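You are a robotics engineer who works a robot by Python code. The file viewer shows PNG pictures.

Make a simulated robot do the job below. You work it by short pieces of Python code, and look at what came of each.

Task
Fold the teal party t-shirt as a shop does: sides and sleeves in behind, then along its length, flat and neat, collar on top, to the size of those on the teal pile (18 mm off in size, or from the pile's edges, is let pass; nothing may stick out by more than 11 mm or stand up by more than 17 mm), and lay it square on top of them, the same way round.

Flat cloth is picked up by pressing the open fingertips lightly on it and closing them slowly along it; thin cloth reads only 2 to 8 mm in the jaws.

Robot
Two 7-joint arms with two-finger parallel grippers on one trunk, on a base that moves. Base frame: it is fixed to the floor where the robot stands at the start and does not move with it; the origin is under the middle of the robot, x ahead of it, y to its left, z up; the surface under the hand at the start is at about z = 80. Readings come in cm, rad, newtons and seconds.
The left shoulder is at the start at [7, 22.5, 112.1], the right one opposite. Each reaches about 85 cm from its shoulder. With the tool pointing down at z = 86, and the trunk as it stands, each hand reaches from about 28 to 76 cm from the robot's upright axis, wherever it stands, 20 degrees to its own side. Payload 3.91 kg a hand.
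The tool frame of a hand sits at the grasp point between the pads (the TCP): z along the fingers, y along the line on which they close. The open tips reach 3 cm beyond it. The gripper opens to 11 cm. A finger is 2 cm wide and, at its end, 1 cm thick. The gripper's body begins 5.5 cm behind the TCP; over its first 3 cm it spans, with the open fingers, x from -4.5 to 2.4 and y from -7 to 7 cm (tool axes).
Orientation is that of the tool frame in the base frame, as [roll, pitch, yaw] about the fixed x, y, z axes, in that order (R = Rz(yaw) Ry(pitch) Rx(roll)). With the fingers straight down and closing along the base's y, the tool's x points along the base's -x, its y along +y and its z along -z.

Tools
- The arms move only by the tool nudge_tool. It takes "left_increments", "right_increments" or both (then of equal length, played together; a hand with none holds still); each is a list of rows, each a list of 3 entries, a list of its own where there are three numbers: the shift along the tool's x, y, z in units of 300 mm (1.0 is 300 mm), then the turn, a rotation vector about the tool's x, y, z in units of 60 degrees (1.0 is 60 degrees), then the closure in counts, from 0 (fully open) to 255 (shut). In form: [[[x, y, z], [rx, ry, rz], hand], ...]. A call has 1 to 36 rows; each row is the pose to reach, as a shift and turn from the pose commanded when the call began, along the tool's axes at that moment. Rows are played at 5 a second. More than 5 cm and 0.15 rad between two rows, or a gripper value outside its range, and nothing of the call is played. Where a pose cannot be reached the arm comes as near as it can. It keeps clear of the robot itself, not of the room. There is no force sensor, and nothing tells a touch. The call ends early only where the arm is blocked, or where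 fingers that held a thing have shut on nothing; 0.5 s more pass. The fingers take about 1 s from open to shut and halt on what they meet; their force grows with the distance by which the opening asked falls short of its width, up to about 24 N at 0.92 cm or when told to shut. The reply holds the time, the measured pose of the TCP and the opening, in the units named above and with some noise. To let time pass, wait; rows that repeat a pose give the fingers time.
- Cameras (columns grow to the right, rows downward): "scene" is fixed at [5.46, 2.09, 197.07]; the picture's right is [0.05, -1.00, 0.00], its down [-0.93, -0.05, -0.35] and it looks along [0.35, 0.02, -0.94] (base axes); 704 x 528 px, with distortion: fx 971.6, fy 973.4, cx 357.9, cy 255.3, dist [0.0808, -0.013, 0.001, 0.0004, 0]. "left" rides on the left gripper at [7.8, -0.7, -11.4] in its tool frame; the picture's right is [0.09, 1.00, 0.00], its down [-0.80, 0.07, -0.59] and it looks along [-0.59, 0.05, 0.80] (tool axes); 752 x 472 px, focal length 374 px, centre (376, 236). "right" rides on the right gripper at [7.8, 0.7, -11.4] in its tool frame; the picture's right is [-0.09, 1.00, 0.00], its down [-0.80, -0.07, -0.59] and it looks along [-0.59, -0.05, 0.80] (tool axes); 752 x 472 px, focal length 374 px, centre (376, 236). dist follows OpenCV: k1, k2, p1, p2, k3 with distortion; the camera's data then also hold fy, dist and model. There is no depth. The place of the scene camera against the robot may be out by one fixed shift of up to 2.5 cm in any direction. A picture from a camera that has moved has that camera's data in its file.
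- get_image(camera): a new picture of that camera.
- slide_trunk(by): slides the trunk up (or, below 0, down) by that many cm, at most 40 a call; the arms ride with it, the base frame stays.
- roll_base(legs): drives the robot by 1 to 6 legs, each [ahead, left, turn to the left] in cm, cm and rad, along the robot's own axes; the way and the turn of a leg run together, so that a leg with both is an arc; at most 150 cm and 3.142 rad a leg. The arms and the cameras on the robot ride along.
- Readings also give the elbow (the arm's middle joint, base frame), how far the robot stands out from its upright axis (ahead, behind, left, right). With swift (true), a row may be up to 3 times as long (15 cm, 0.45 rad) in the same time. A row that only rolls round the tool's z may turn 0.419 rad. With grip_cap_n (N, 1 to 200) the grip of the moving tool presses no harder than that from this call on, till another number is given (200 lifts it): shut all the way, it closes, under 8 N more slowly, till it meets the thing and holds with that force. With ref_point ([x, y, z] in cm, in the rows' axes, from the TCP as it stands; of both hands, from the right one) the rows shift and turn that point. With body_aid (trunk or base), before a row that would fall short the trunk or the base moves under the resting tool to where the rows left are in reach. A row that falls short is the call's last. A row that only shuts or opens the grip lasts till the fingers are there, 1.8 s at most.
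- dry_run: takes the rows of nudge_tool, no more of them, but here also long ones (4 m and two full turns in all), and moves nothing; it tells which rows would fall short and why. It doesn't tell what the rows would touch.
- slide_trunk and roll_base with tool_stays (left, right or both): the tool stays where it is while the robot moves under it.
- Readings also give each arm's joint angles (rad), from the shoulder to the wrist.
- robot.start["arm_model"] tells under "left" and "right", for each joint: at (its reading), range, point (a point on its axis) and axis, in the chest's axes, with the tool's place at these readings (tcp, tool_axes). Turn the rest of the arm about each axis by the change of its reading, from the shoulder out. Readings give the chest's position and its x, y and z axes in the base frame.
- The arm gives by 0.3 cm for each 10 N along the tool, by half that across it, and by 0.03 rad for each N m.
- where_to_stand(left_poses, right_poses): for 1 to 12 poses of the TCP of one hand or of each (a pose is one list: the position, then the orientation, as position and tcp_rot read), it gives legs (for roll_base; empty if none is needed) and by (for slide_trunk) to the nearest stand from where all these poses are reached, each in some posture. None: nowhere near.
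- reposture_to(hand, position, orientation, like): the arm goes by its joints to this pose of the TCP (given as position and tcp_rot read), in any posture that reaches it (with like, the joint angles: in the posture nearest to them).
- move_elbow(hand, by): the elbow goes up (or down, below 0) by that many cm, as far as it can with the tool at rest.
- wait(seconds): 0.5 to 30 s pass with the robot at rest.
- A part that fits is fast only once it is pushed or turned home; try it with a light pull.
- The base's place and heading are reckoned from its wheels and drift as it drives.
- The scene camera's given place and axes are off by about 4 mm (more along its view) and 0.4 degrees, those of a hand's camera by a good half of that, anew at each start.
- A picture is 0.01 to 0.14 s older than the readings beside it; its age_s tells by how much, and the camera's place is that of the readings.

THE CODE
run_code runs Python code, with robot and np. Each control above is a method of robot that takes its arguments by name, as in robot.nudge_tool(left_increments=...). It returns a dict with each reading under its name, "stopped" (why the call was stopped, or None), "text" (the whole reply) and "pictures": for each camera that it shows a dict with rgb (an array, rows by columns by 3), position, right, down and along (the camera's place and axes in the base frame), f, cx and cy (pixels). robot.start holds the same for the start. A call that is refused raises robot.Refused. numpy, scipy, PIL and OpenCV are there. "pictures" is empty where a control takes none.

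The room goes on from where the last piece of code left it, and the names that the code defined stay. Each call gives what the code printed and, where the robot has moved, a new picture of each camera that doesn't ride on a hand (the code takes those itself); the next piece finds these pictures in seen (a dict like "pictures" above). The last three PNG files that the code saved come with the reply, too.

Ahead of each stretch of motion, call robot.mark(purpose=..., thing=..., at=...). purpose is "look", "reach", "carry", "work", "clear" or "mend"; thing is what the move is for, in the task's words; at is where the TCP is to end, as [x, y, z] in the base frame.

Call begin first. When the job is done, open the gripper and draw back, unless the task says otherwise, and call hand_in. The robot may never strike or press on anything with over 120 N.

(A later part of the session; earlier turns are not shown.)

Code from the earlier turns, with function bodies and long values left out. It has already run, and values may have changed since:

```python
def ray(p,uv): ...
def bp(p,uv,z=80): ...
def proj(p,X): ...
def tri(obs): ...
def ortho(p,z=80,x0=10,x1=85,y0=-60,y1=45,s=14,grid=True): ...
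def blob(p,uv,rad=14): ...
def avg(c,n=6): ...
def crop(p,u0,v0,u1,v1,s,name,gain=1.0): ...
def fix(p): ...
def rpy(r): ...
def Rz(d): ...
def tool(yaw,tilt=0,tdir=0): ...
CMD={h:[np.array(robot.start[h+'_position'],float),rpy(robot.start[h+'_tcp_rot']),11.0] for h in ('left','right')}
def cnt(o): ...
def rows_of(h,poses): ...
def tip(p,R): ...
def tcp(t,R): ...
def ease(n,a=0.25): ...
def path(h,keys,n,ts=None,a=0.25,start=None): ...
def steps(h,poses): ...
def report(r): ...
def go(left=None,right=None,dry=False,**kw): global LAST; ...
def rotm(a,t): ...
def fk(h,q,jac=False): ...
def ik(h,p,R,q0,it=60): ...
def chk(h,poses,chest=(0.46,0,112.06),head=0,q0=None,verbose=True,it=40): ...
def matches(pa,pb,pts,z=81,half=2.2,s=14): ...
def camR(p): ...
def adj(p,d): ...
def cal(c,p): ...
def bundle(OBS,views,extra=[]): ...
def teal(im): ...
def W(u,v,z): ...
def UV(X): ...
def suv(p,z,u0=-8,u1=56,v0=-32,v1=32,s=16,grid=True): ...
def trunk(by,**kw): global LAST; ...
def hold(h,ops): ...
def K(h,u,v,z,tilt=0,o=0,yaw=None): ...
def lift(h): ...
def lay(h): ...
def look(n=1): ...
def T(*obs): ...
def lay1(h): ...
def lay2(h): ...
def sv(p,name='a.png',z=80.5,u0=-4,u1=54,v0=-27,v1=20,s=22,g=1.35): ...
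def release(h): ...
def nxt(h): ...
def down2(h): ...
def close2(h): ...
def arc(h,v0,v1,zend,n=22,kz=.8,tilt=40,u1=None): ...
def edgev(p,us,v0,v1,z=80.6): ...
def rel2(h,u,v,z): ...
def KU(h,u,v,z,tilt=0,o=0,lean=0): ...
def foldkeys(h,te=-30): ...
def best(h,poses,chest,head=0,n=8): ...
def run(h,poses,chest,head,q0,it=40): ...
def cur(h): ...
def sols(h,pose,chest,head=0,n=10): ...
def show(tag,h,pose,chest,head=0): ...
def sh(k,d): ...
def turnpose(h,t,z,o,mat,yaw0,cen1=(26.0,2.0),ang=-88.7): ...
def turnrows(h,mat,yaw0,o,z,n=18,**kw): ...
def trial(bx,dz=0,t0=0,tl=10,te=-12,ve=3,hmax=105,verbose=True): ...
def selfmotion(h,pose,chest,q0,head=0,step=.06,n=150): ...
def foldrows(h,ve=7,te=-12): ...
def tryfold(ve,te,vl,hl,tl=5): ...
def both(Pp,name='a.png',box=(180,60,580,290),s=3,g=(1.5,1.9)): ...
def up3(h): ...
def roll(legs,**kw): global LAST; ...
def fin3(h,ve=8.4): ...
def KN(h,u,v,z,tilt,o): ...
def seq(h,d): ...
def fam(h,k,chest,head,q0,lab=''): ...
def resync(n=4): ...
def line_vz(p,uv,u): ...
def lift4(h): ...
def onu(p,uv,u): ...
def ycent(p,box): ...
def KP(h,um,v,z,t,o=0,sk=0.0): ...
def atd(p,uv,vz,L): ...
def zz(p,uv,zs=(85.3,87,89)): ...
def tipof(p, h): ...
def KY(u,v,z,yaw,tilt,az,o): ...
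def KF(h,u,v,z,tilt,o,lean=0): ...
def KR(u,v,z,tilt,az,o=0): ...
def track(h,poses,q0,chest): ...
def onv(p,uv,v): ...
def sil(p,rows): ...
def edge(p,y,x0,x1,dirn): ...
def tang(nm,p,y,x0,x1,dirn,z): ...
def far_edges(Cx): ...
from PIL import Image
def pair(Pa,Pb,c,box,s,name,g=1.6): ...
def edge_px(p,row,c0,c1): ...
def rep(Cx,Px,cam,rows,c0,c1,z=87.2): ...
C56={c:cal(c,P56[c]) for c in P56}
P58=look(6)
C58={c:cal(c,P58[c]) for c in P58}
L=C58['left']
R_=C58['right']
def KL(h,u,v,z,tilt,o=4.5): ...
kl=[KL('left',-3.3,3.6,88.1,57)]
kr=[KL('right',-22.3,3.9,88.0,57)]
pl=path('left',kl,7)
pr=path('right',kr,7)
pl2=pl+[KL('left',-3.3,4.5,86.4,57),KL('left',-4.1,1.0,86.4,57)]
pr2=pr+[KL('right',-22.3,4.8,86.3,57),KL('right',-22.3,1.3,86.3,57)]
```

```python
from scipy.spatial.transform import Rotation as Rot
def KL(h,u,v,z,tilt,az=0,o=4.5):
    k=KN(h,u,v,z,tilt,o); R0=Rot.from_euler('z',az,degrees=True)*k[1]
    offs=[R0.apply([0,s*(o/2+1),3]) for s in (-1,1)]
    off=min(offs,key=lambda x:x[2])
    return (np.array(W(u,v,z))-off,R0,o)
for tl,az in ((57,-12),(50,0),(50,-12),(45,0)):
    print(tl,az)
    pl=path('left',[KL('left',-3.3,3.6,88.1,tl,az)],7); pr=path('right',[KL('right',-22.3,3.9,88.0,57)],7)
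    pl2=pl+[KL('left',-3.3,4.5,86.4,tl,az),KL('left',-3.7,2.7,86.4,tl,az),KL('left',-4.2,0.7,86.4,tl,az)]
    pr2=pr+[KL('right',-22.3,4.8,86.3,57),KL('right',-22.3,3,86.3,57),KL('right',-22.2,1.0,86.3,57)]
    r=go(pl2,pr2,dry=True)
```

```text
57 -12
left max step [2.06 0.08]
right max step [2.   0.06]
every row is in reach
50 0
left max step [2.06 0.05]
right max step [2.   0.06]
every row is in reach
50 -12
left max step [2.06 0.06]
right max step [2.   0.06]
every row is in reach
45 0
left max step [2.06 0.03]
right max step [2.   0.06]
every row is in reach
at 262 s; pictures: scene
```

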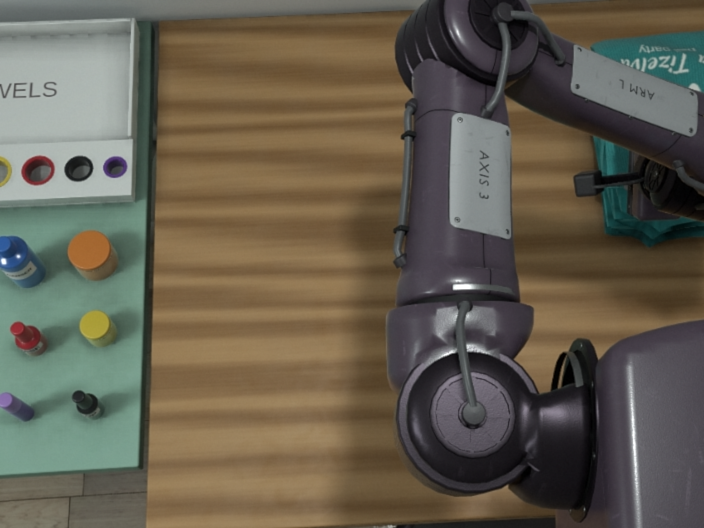

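```python
pl=path('left',[KL('left',-3.25,3.7,87.9,57,-12)],7); pr=path('right',[KL('right',-22.35,4.0,87.8,57)],7)
r=go(pl,pr)
P59=look(6); C59={c:cal(c,P59[c]) for c in P59}
crop(P59['left'],200,60,420,260,5,'/tmp/a.png',1.6)
crop(P59['right'],340,60,560,260,5,'/tmp/b.png',2.0)
Image.fromarray(np.vstack([np.clip(P59[c]['rgb'],0,255).astype(np.uint8) for c in ('left','right')])).save('/tmp/c.png')
```

```text
t 264.0 stopped None
left [ 57.06 -27.23  92.34] err [-0.01 -0.03  0.08] rot err [ 0.17 -0.   -0.01] open 4.61 q [1.616, -0.04, -2.264, 1.923, -1.307, -1.134, 2.056] elbow [49.1, -7.9, 127.4]
right [ 59.25 -46.24  92.29] err [-0.03  0.09  0.13] rot err [ 0.24 -0.08  0.11] open 4.39 q [-0.478, 0.019, -0.075, 2.185, -0.016, -0.707, -1.587] elbow [7.3, -50.7, 99.8]
[]
at 264 s; pictures: scene, a.png, b.png, c.png
```

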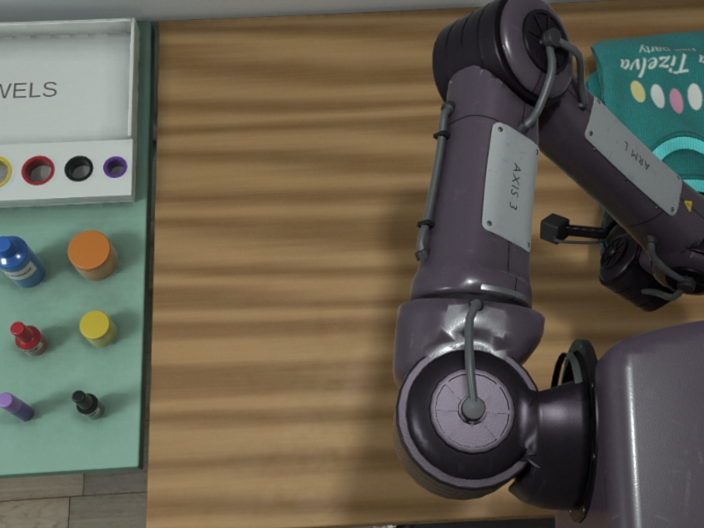

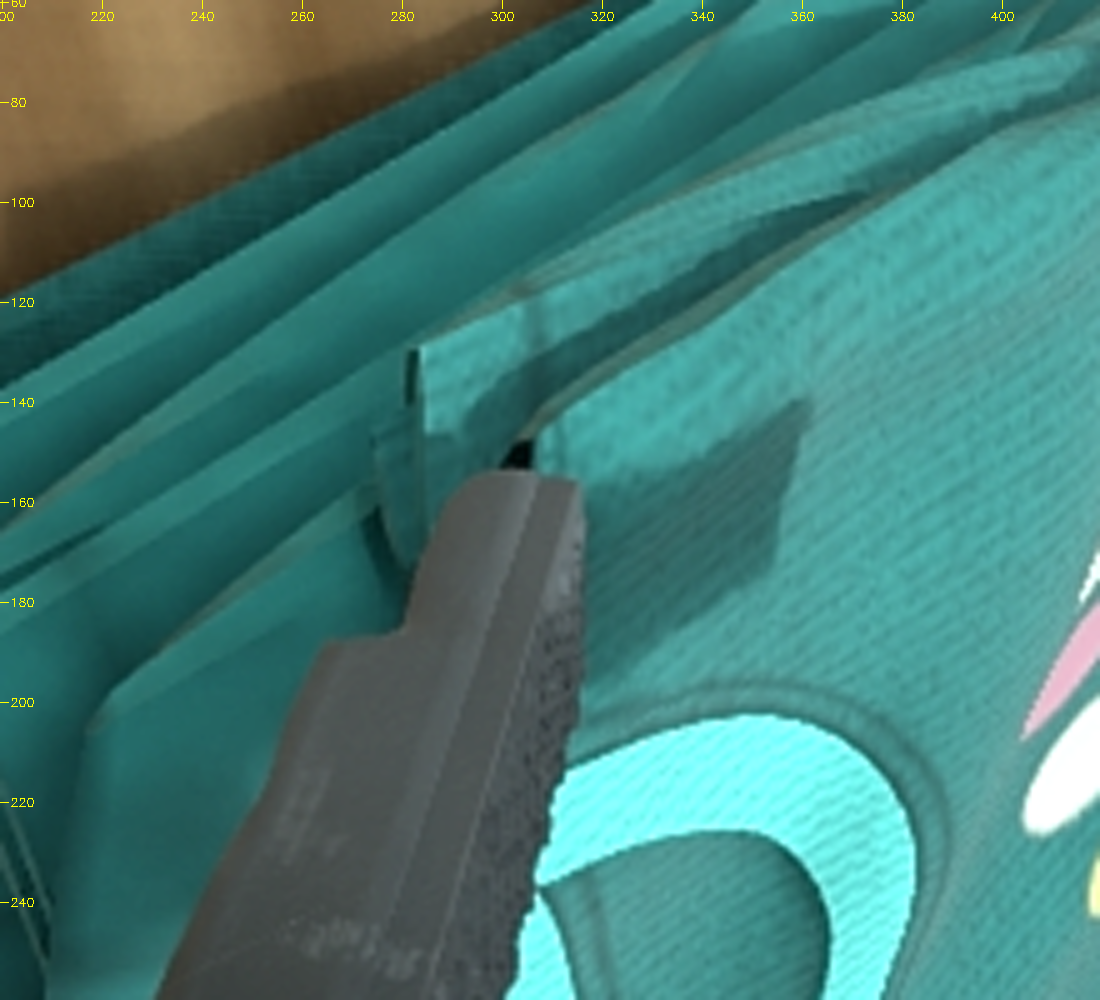

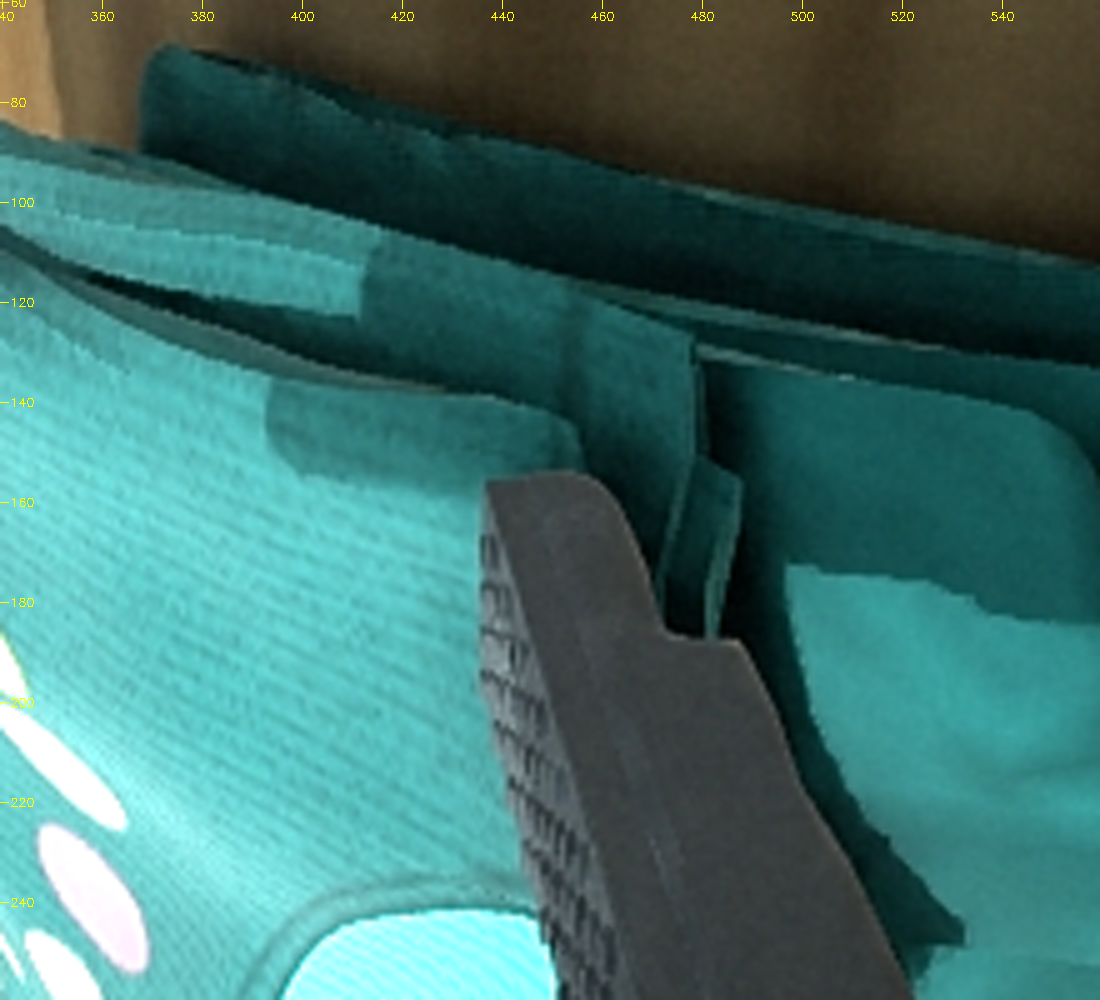

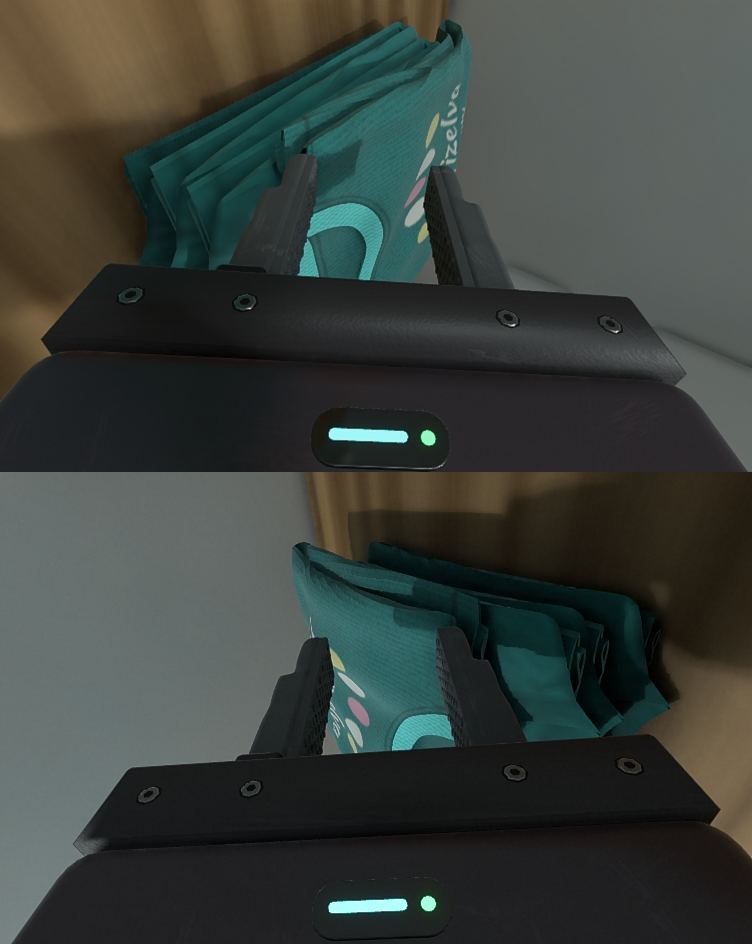

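```python
def ray(p,uv):
    d=np.array(p['along'])+np.array(p['right'])*(uv[0]-p['cx'])/p['f']+np.array(p['down'])*(uv[1]-p['cy'])/p['f']
    return np.array(p['position'],float),d/np.linalg.norm(d)
def tri(*obs):
    A=np.zeros((3,3));b=np.zeros(3);rs=[]
    for p,uv in obs:
        o,d=ray(p,uv);M=np.eye(3)-np.outer(d,d);A+=M;b+=M@o;rs.append((o,d))
    X=np.linalg.solve(A,b)
    res=[np.linalg.norm(np.cross(X-o,d)) for o,d in rs]
    return np.round(np.r_[UV(X).ravel(),X[2]],2),np.round(res,2)
print('L flap corner',tri((C58['left'],(285,105)),(C59['left'],(283.5,129.5))))
print('L body corner',tri((C58['left'],(274,117.5)),(C59['left'],(274,146))))
print('L shoulder',tri((C58['left'],(297,125)),(C59['left'],(306.5,146))))
print('L pile hem corner',tri((C58['left'],(189,131)),(C59['left'],(186,186))))
print('R flap corner',tri((C58['right'],(486,115)),(C59['right'],(478,129))))
print('R body corner',tri((C58['right'],(499,138)),(C59['right'],(488,156))))
print('R shoulder',tri((C58['right'],(467,139)),(C59['right'],(454,146))))
print('R pile tip',tri((C58['right'],(608,216)),(C59['right'],(598,264))))
for h in ('left','right'):
    k=CMD[h]; 
    for sx in (-1,1):
        pts=[k[0]+k[1].apply([sx,s*(2.25+1),3]) for s in (-1,1)]; lo=min(pts,key=lambda x:x[2]); print(h,np.round(UV(lo),2),round(lo[2],2),np.round(proj(C59[h],lo),1))
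```

```text
L flap corner (array([-1.8 ,  4.51, 86.79]), array([0.01, 0.01]))
L body corner (array([-2.42,  4.05, 86.5 ]), array([0.01, 0.01]))
L shoulder (array([-2.32,  4.57, 87.88]), array([0.04, 0.04]))
L pile hem corner (array([-3.38,  0.81, 84.17]), array([0.02, 0.02]))
R flap corner (array([-23.46,   4.68,  86.37]), array([0.01, 0.01]))
R body corner (array([-22.49,   3.92,  86.44]), array([0., 0.]))
R shoulder (array([-22.72,   5.1 ,  87.34]), array([0.13, 0.13]))
R pile tip (array([-19.02,  -1.17,  85.1 ]), array([0.03, 0.03]))
left [[-4.23  3.49]] 87.9 [[297.8 196. ]]
left [[-2.27  3.91]] 87.9 [[295.8 153.9]]
right [[-21.35   4.  ]] 87.8 [[462.2 188.7]]
right [[-23.35   4.  ]] 87.8 [[464.3 145.9]]
at 264 s; pictures: none, as the robot has not moved
```

```python
kl=[KL('left',-3.25,3.85,87.1,57,-12),KL('left',-3.3,4.7,86.88,57,-12),KL('left',-3.3,4.78,86.38,57,-12)]
kr=[KL('right',-22.35,4.15,87.0,57),KL('right',-22.35,5.05,86.78,57),KL('right',-22.35,5.13,86.32,57)]
r=go(path('left',kl,7),path('right',kr,7))
P60=look(6); C60={c:cal(c,P60[c]) for c in P60}
crop(P60['left'],200,60,420,260,5,'/tmp/a.png',1.6)
crop(P60['right'],340,60,560,260,5,'/tmp/b.png',2.0)
Image.fromarray(np.vstack([np.clip(P60[c]['rgb'],0,255).astype(np.uint8) for c in ('left','right')])).save('/tmp/c.png')
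```

```text
t 265.8 stopped None
left [ 58.07 -27.17  90.87] err [-0.08 -0.03  0.13] rot err [ 0.27 -0.13 -0.01] open 4.54 q [1.627, -0.054, -2.325, 1.878, -1.162, -1.124, 1.963] elbow [49.1, -8.2, 127.7]
right [ 60.29 -46.13  91.05] err [-0.11  0.09  0.37] rot err [ 0.26 -0.31  0.06] open 4.34 q [-0.44, 0.021, -0.079, 2.122, -0.012, -0.681, -1.583] elbow [8.3, -50.7, 99.4]
[]
at 266 s; pictures: scene, a.png, b.png, c.png
```

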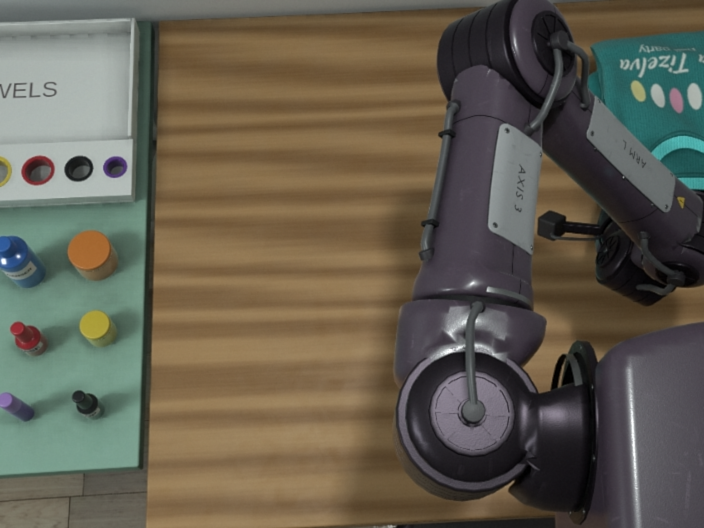

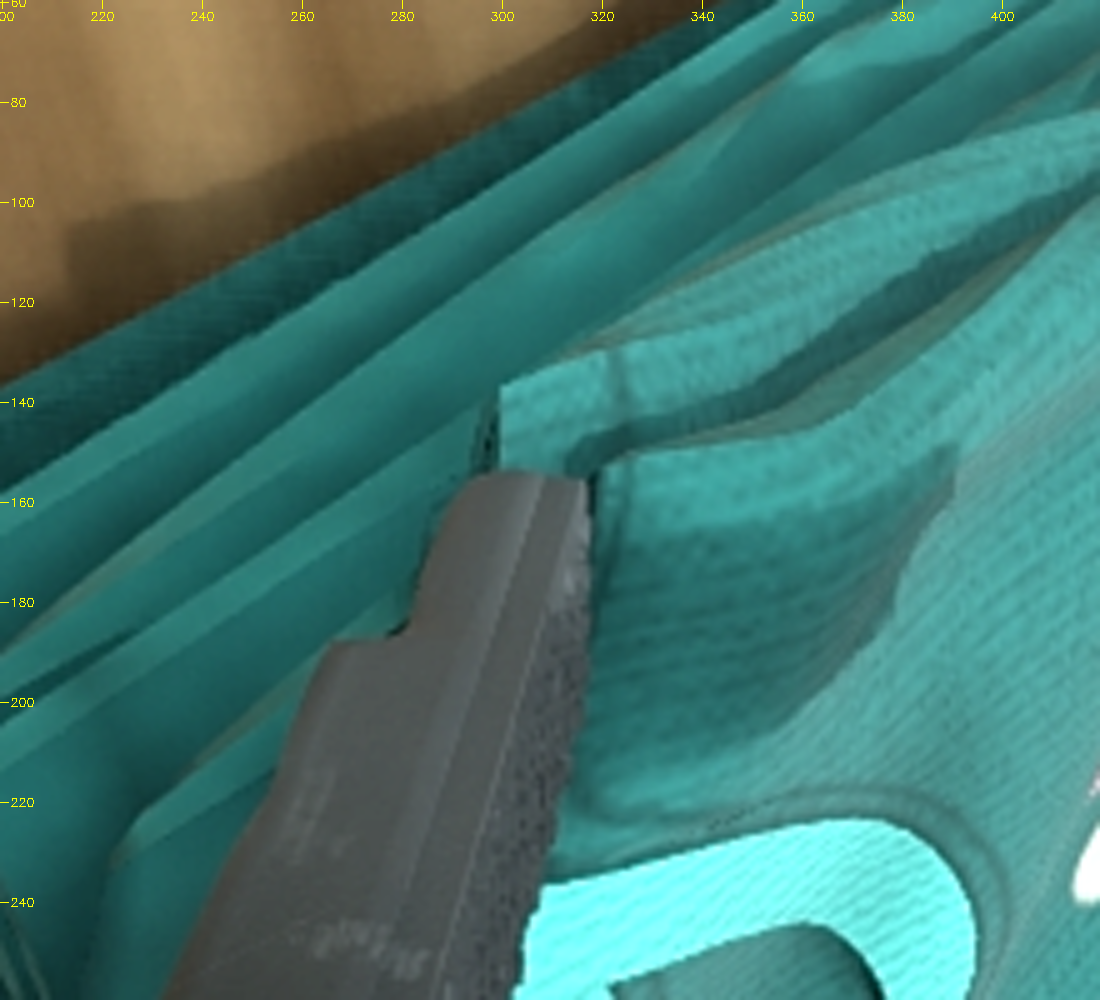

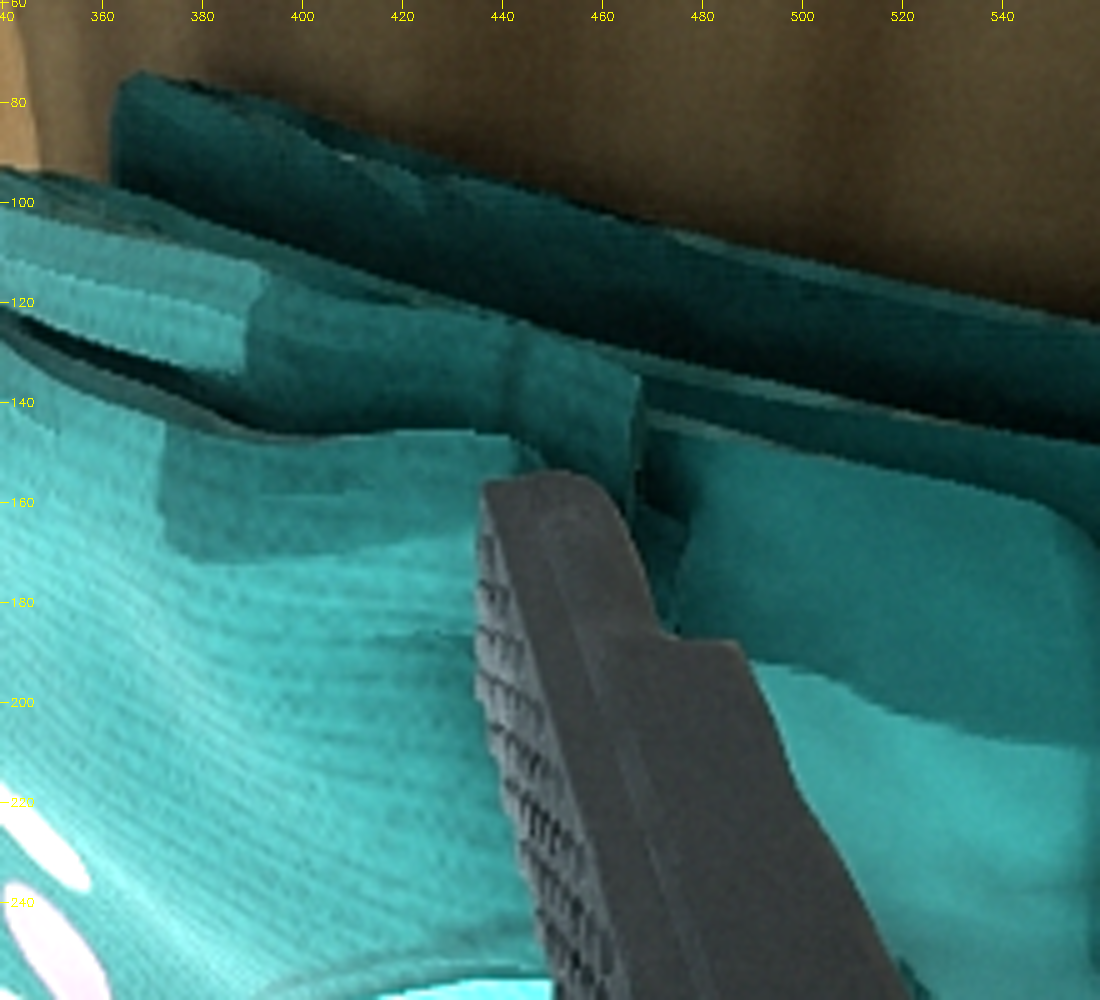

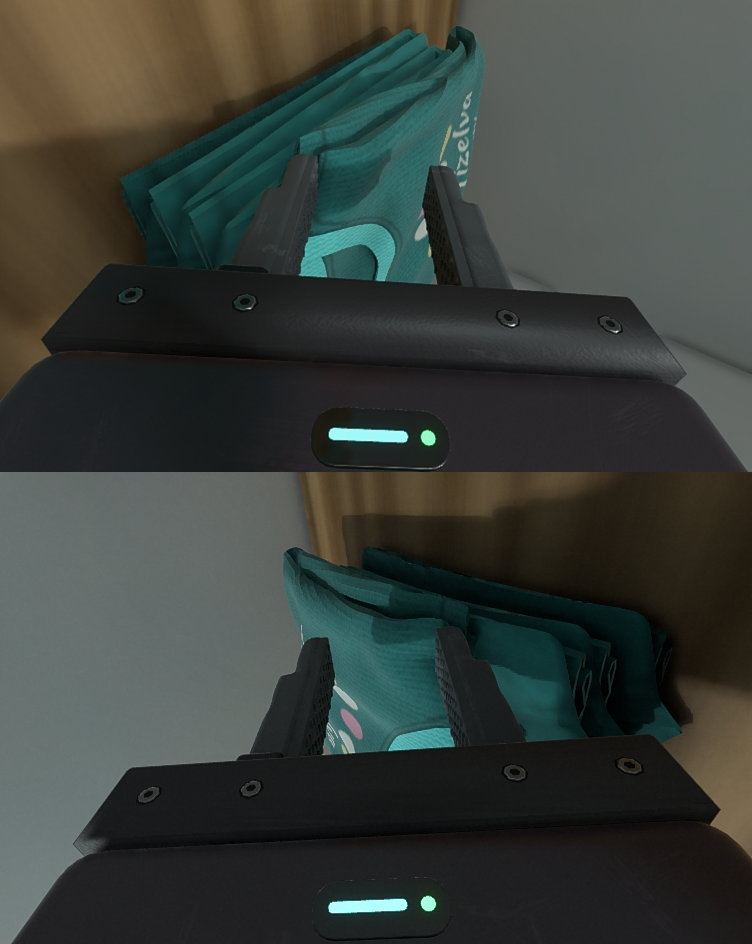

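```python
L=C60['left'];R_=C60['right']
for nm,uv,zs in [('flap corner',(300,137),(86.4,86.6,86.8)),('flap edge',(300,153),(86.4,86.6)),('body edge',(294.5,152),(86.2,86.4)),('seam',(323,133),(86.4,86.6,86.8)),('shoulder',(320,153),(87,87.3,87.6))]:
    print('L',nm,zz(L,uv,zs))
print('seam before',zz(C59['left'],(305,119),(86.8,)))
for nm,uv,zs in [('flap corner',(467,135),(86.2,86.4,86.6)),('flap edge',(466,160),(86.4,86.6)),('body corner',(478,166),(86.2,86.4)),('seam',(443,128),(86.2,86.4)),('shoulder',(447,150),(86.7,87,87.3))]:
    print('R',nm,zz(R_,uv,zs))
print('seam before',zz(C59['right'],(455,121),(86.4,)))
crop(P60['left'],260,120,350,210,12,'/tmp/a.png',1.8)
crop(P60['right'],410,115,500,205,12,'/tmp/b.png',2.6)
for h in ('left','right'):
    k=CMD[h]; 
    e={'left':np.array([-0.08,-0.03,0.13]),'right':np.array([-0.11,0.09,0.37])}[h]
    for sx in (-1,1):
        pts=[k[0]+e+k[1].apply([sx,s*(2.25+1),3]) for s in (-1,1)]; lo=min(pts,key=lambda x:x[2]); print(h,np.round(UV(lo),2),round(lo[2],2),np.round(proj(C60[h],lo),1))
```

```text
Traceback (most recent call last):
  File "code165", line 4, in <module>
    print('L',nm,zz(L,uv,zs))
                 ~~^^^^^^^^^
  File "code83", line 4, in zz
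    def zz(p,uv,zs=(85.3,87,89)): return [np.r_[UV(bp(p,uv,z))[0],z].round(1) for z in zs]
                                                   ~~^^^^^^^^
  File "code2", line 10, in bp
    return o+r*((z-o[2])/r[:,2:])
                         ~^^^^^^
TypeError: tuple indices must be integers or slices, not tuple
at 266 s; pictures: none, as the robot has not moved
```

```python
import cv2, types
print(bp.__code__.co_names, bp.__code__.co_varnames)
mine={'ray','tri','rep','pair','L','R_','r','edge_px','KL','kl','kr','pl','pr','a','b','k','e','h','lo','pts','f','c','fn','nm','uv','zs','tl','az','time','os','S5','S6','Cc','u0','u1','Cx','p','pp','ta','tb','sx'}
for n,v in list(globals().items()):
    if isinstance(v,types.FunctionType):
        names=set(v.__code__.co_names)
        for cst in v.__code__.co_consts:
            if isinstance(cst,types.CodeType): names|=set(cst.co_names)
        if names&mine: print(n,names&mine)
print({k_:(v if k_!='rgb' else None) for k_,v in C60['scene'].items()})
print({k_:(v if k_!='rgb' else None) for k_,v in C60['left'].items()})
```

```text
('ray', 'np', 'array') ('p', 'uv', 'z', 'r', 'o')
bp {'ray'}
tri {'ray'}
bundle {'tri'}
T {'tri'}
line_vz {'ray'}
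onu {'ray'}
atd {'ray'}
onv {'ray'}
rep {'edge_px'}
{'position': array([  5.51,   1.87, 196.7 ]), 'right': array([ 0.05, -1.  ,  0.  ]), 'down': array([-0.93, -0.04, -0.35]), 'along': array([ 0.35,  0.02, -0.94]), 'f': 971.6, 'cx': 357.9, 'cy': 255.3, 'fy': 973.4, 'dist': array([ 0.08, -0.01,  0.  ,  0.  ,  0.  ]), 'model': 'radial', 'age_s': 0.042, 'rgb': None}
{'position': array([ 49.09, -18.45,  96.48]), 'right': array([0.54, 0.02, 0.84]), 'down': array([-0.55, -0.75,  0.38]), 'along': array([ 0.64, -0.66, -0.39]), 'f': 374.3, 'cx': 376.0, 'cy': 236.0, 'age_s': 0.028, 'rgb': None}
at 266 s; pictures: none, as the robot has not moved
```

```python
def ray(p,uv):
    uv=np.atleast_2d(np.array(uv,float))
    if 'dist' in p:
        Km=np.array([[p['f'],0,p['cx']],[0,p.get('fy',p['f']),p['cy']],[0,0,1]])
        n=cv2.undistortPoints(uv.reshape(-1,1,2),Km,np.array(p['dist'],float)).reshape(-1,2)
    else:
        n=(uv-[p['cx'],p['cy']])/p['f']
    d=np.array(p['along'])[None]+n[:,:1]*np.array(p['right'])[None]+n[:,1:]*np.array(p['down'])[None]
    return d/np.linalg.norm(d,axis=1,keepdims=True)
def TR(*obs):
    A=np.zeros((3,3));b=np.zeros(3);rs=[]
    for p,uv in obs:
        o=np.array(p['position'],float);d=ray(p,uv)[0];M=np.eye(3)-np.outer(d,d);A+=M;b+=M@o;rs.append((o,d))
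    X=np.linalg.solve(A,b)
    res=[np.linalg.norm(np.cross(X-o,d)) for o,d in rs]
    return np.round(np.r_[UV(X).ravel(),X[2]],2),np.round(res,2)
print(zz(C56['scene'],(653,211),(87.5,)), zz(C58['left'],(285,105),(86.7,)))
L=C60['left'];R_=C60['right']
for nm,uv,zs in [('flap corner',(300,137),(86.4,86.6,86.8)),('flap edge',(300,153),(86.4,86.6)),('body edge',(294.5,152),(86.2,86.4)),('seam',(323,133),(86.4,86.6,86.8)),('shoulder',(320,153),(87,87.3,87.6))]:
    print('L',nm,zz(L,uv,zs))
print('seam before',zz(C59['left'],(305,119),(86.8,)))
for nm,uv,zs in [('flap corner',(467,135),(86.2,86.4,86.6)),('flap edge',(466,160),(86.4,86.6)),('body corner',(478,166),(86.2,86.4)),('seam',(443,128),(86.2,86.4)),('shoulder',(447,150),(86.7,87,87.3))]:
    print('R',nm,zz(R_,uv,zs))
print('seam before',zz(C59['right'],(455,121),(86.4,)))
crop(P60['left'],260,120,350,210,12,'/tmp/a.png',1.8)
crop(P60['right'],410,115,500,205,12,'/tmp/b.png',2.6)
for h in ('left','right'):
    k=CMD[h]; 
    e={'left':np.array([-0.08,-0.03,0.13]),'right':np.array([-0.11,0.09,0.37])}[h]
    for sx in (-1,1):
        pts=[k[0]+e+k[1].apply([sx,s*(2.25+1),3]) for s in (-1,1)]; lo=min(pts,key=lambda x:x[2]); print(h,np.round(UV(lo),2),round(lo[2],2),np.round(proj(C60[h],lo),1))
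```

```text
[array([-7.3, -0.3, 87.5])] [array([-1.8,  4.5, 86.7])]
L flap corner [array([-1.8,  5.3, 86.4]), array([-1.6,  5.2, 86.6]), array([-1.4,  5. , 86.8])]
L flap edge [array([-2.4,  5.2, 86.4]), array([-2.2,  5. , 86.6])]
L body edge [array([-2.4,  5.1, 86.2]), array([-2.2,  4.9, 86.4])]
L seam [array([-2.3,  6.7, 86.4]), array([-2.1,  6.5, 86.6]), array([-2. ,  6.3, 86.8])]
L shoulder [array([-2.5,  5.7, 87. ]), array([-2.3,  5.4, 87.3]), array([-2. ,  5.1, 87.6])]
seam before [array([-2. ,  5.9, 86.8])]
R flap corner [array([-23.7,   5.3,  86.2]), array([-23.8,   5.1,  86.4]), array([-23.9,   4.9,  86.6])]
R flap edge [array([-22.7,   5.1,  86.4]), array([-22.8,   4.9,  86.6])]
R body corner [array([-22.5,   4.6,  86.2]), array([-22.7,   4.4,  86.4])]
R seam [array([-23.6,   6.8,  86.2]), array([-23.7,   6.6,  86.4])]
R shoulder [array([-23. ,   5.9,  86.7]), array([-23.2,   5.6,  87. ]), array([-23.4,   5.3,  87.3])]
seam before [array([-23.5,   6.1,  86.4])]
left [[-4.3   4.49]] 86.51 [[299.4 197.4]]
left [[-2.34  4.91]] 86.51 [[297.6 155.3]]
right [[-21.25   5.03]] 86.69 [[460.4 192.3]]
right [[-23.25   5.03]] 86.69 [[462.3 149.8]]
at 266 s; pictures: a.png, b.png
```

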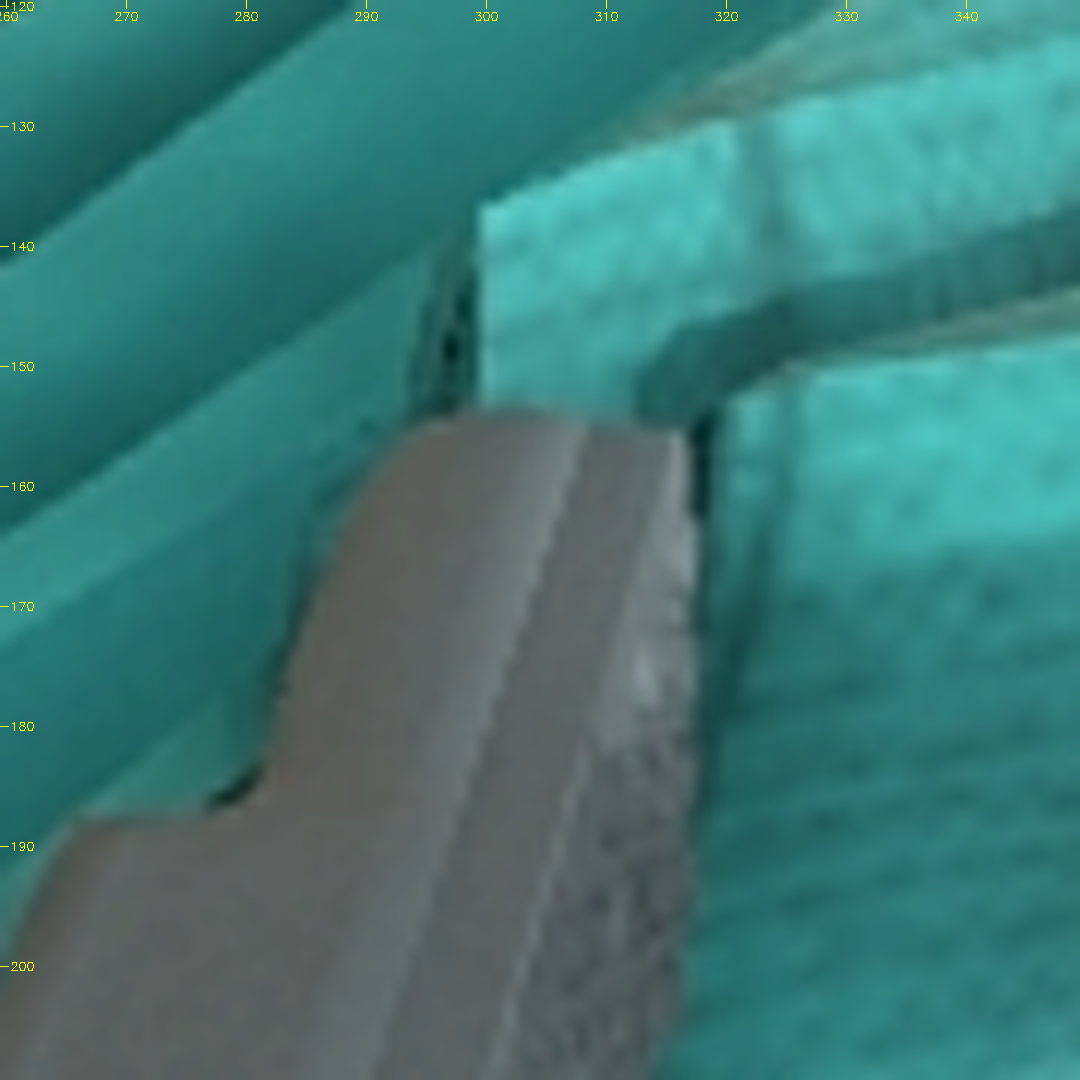

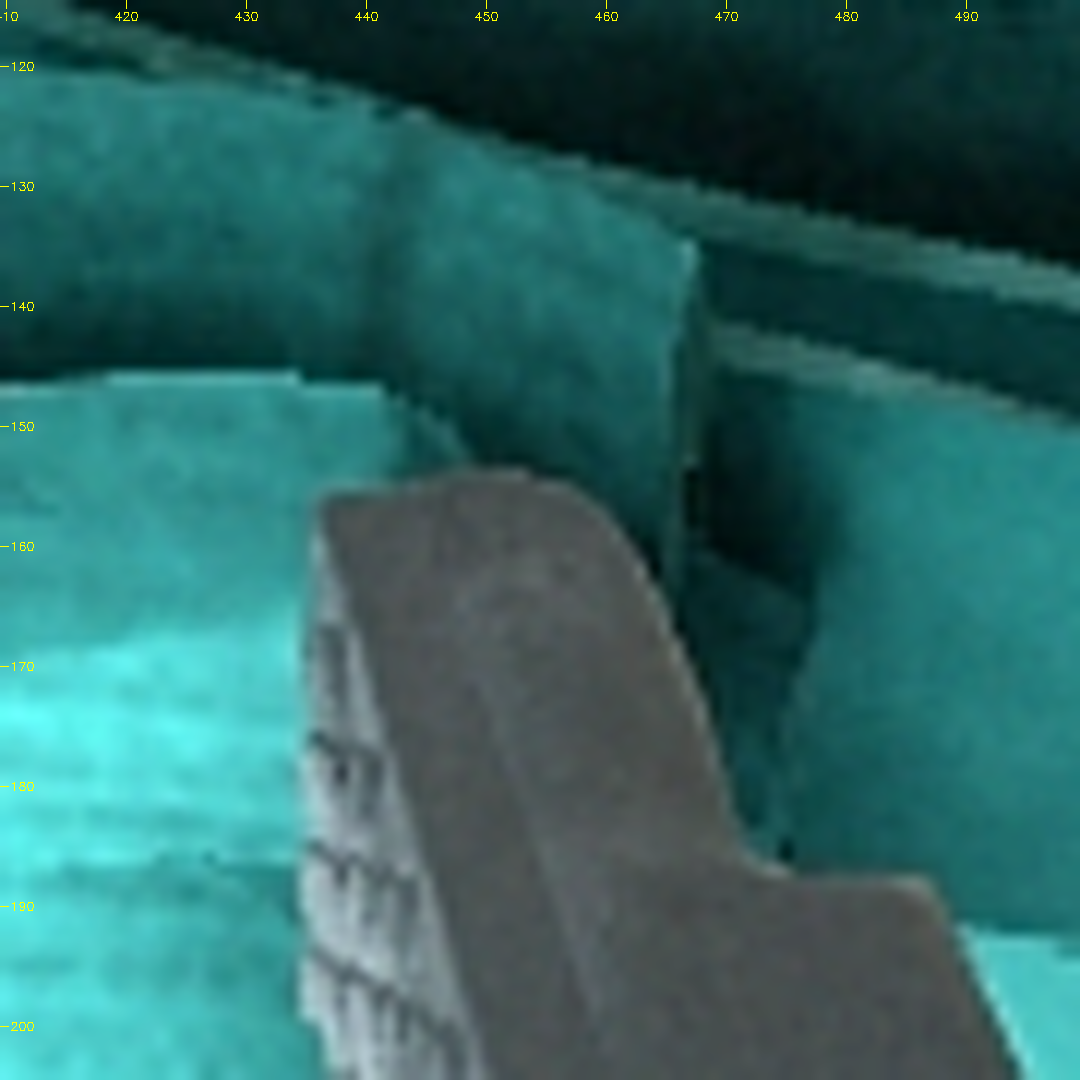

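```python
kl=[KL('left',-3.3,4.80,86.2,57,-12),KL('left',-3.55,3.55,86.2,57,-12)]
kr=[KL('right',-22.35,5.1,86.36,57),KL('right',-22.35,3.9,86.36,57)]
pl=path('left',kl[:1],2)+path('left',kl[1:],6,start=kl[0]); pr=path('right',kr[:1],2)+path('right',kr[1:],6,start=kr[0])
r=go(pl,pr)
P61=look(6); C61={c:cal(c,P61[c]) for c in P61}
crop(P61['left'],200,60,420,260,5,'/tmp/a.png',1.6)
crop(P61['right'],340,60,560,260,5,'/tmp/b.png',2.0)
Image.fromarray(np.vstack([np.clip(P61[c]['rgb'],0,255).astype(np.uint8) for c in ('left','right')])).save('/tmp/c.png')
```

```text
t 267.8 stopped None
left [ 57.08 -27.49  90.74] err [0.12 0.02 0.18] rot err [ 0.25 -0.36  0.1 ] open 4.51 q [1.506, 0.038, -2.211, 1.88, -1.244, -1.234, 1.885] elbow [49.1, -5.6, 124.3]
right [ 59.12 -46.29  90.85] err [-0.06  0.05  0.13] rot err [ 0.24 -0.08  0.06] open 4.39 q [-0.485, 0.028, -0.075, 2.149, -0.014, -0.665, -1.58] elbow [7.1, -50.9, 99.9]
[]
at 268 s; pictures: scene, a.png, b.png, c.png
```

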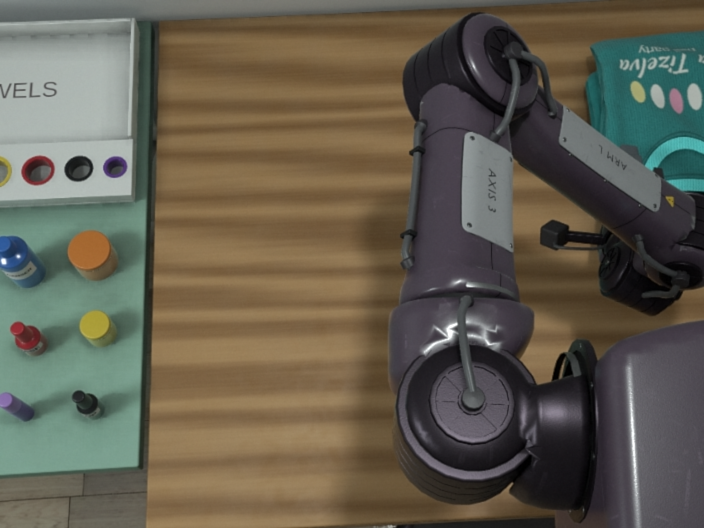

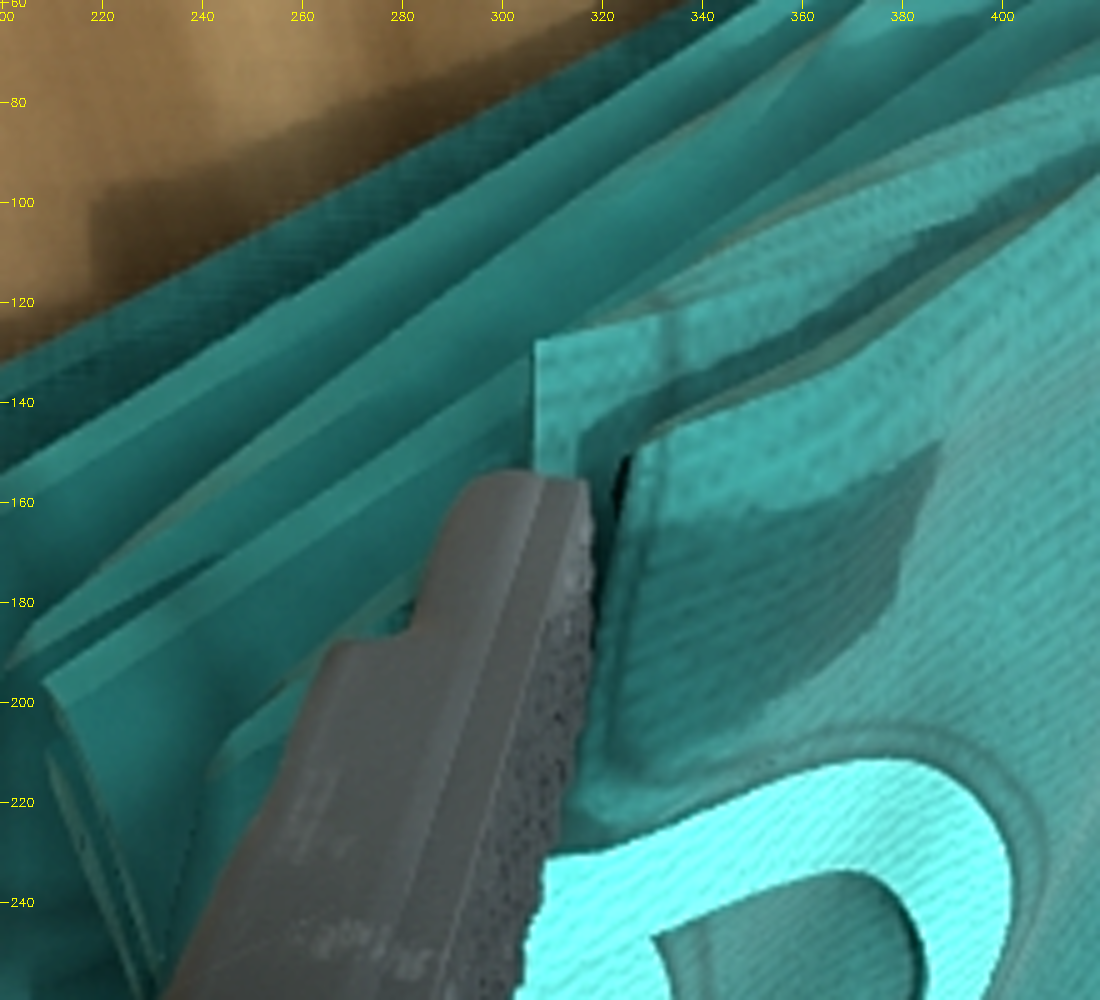

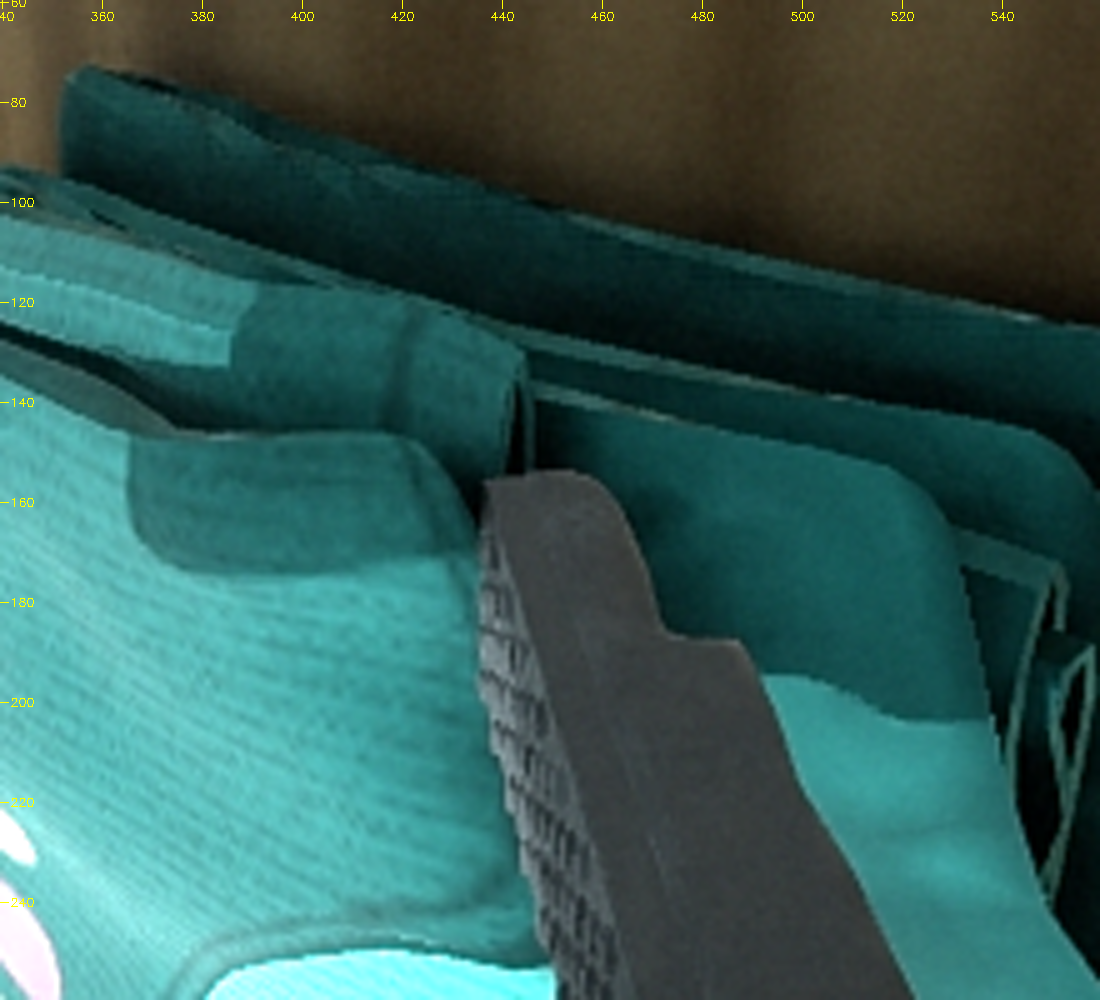

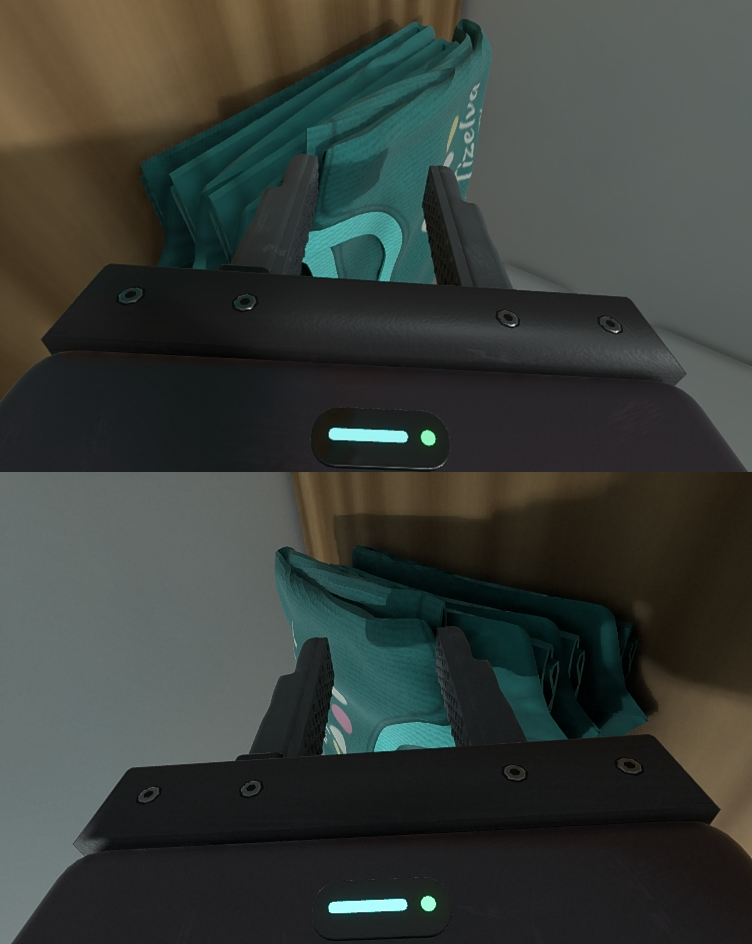

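```python
L=C61['left'];R_=C61['right']
for nm,uv,zs in [('flap corner',(307,128),(86.4,86.6,86.8)),('flap edge',(307,153),(86.4,86.6)),('seam',(332,123),(86.4,86.6,86.8)),('shoulder',(327,149),(87,87.3,87.6))]:
    print('L',nm,zz(L,uv,zs))
for nm,uv,zs in [('flap corner',(444,130),(86.2,86.4,86.6)),('flap edge',(440,153),(86.4,86.6,86.8)),('seam',(421,123),(86.2,86.4)),('shoulder',(424,150),(86.7,87,87.3)),('shoulder edge',(435,170),(86.7,87))]:
    print('R',nm,zz(R_,uv,zs))
crop(P59['scene'],575,20,704,200,5,'/tmp/t1.png',1.4); crop(P61['scene'],575,20,704,200,5,'/tmp/t2.png',1.4)
Image.fromarray(np.hstack([np.array(Image.open(f).convert('RGB')) for f in ('/tmp/t1.png','/tmp/t2.png')])).save('/tmp/a.png')
crop(P61['left'],380,10,520,200,6,'/tmp/b.png',1.8)
crop(P61['right'],260,60,460,200,6,'/tmp/c.png',2.0)
```

```text
L flap corner [array([-1.7,  4.7, 86.4]), array([-1.6,  4.5, 86.6]), array([-1.4,  4.3, 86.8])]
L flap edge [array([-2.8,  4.4, 86.4]), array([-2.6,  4.2, 86.6])]
L seam [array([-2.3,  6.3, 86.4]), array([-2.1,  6. , 86.6]), array([-1.9,  5.8, 86.8])]
L shoulder [array([-2.7,  5.1, 87. ]), array([-2.4,  4.7, 87.3]), array([-2.1,  4.4, 87.6])]
R flap corner [array([-23.6,   5.3,  86.2]), array([-23.8,   5.1,  86.4]), array([-23.9,   4.8,  86.6])]
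R flap edge [array([-22.6,   5.3,  86.4]), array([-22.8,   5.1,  86.6]), array([-22.9,   4.9,  86.8])]
R seam [array([-23.5,   6.9,  86.2]), array([-23.7,   6.6,  86.4])]
R shoulder [array([-22.6,   6.1,  86.7]), array([-22.8,   5.7,  87. ]), array([-23.1,   5.3,  87.3])]
R shoulder edge [array([-21.9,   5.3,  86.7]), array([-22.1,   4.9,  87. ])]
at 268 s; pictures: a.png, b.png, c.png
```

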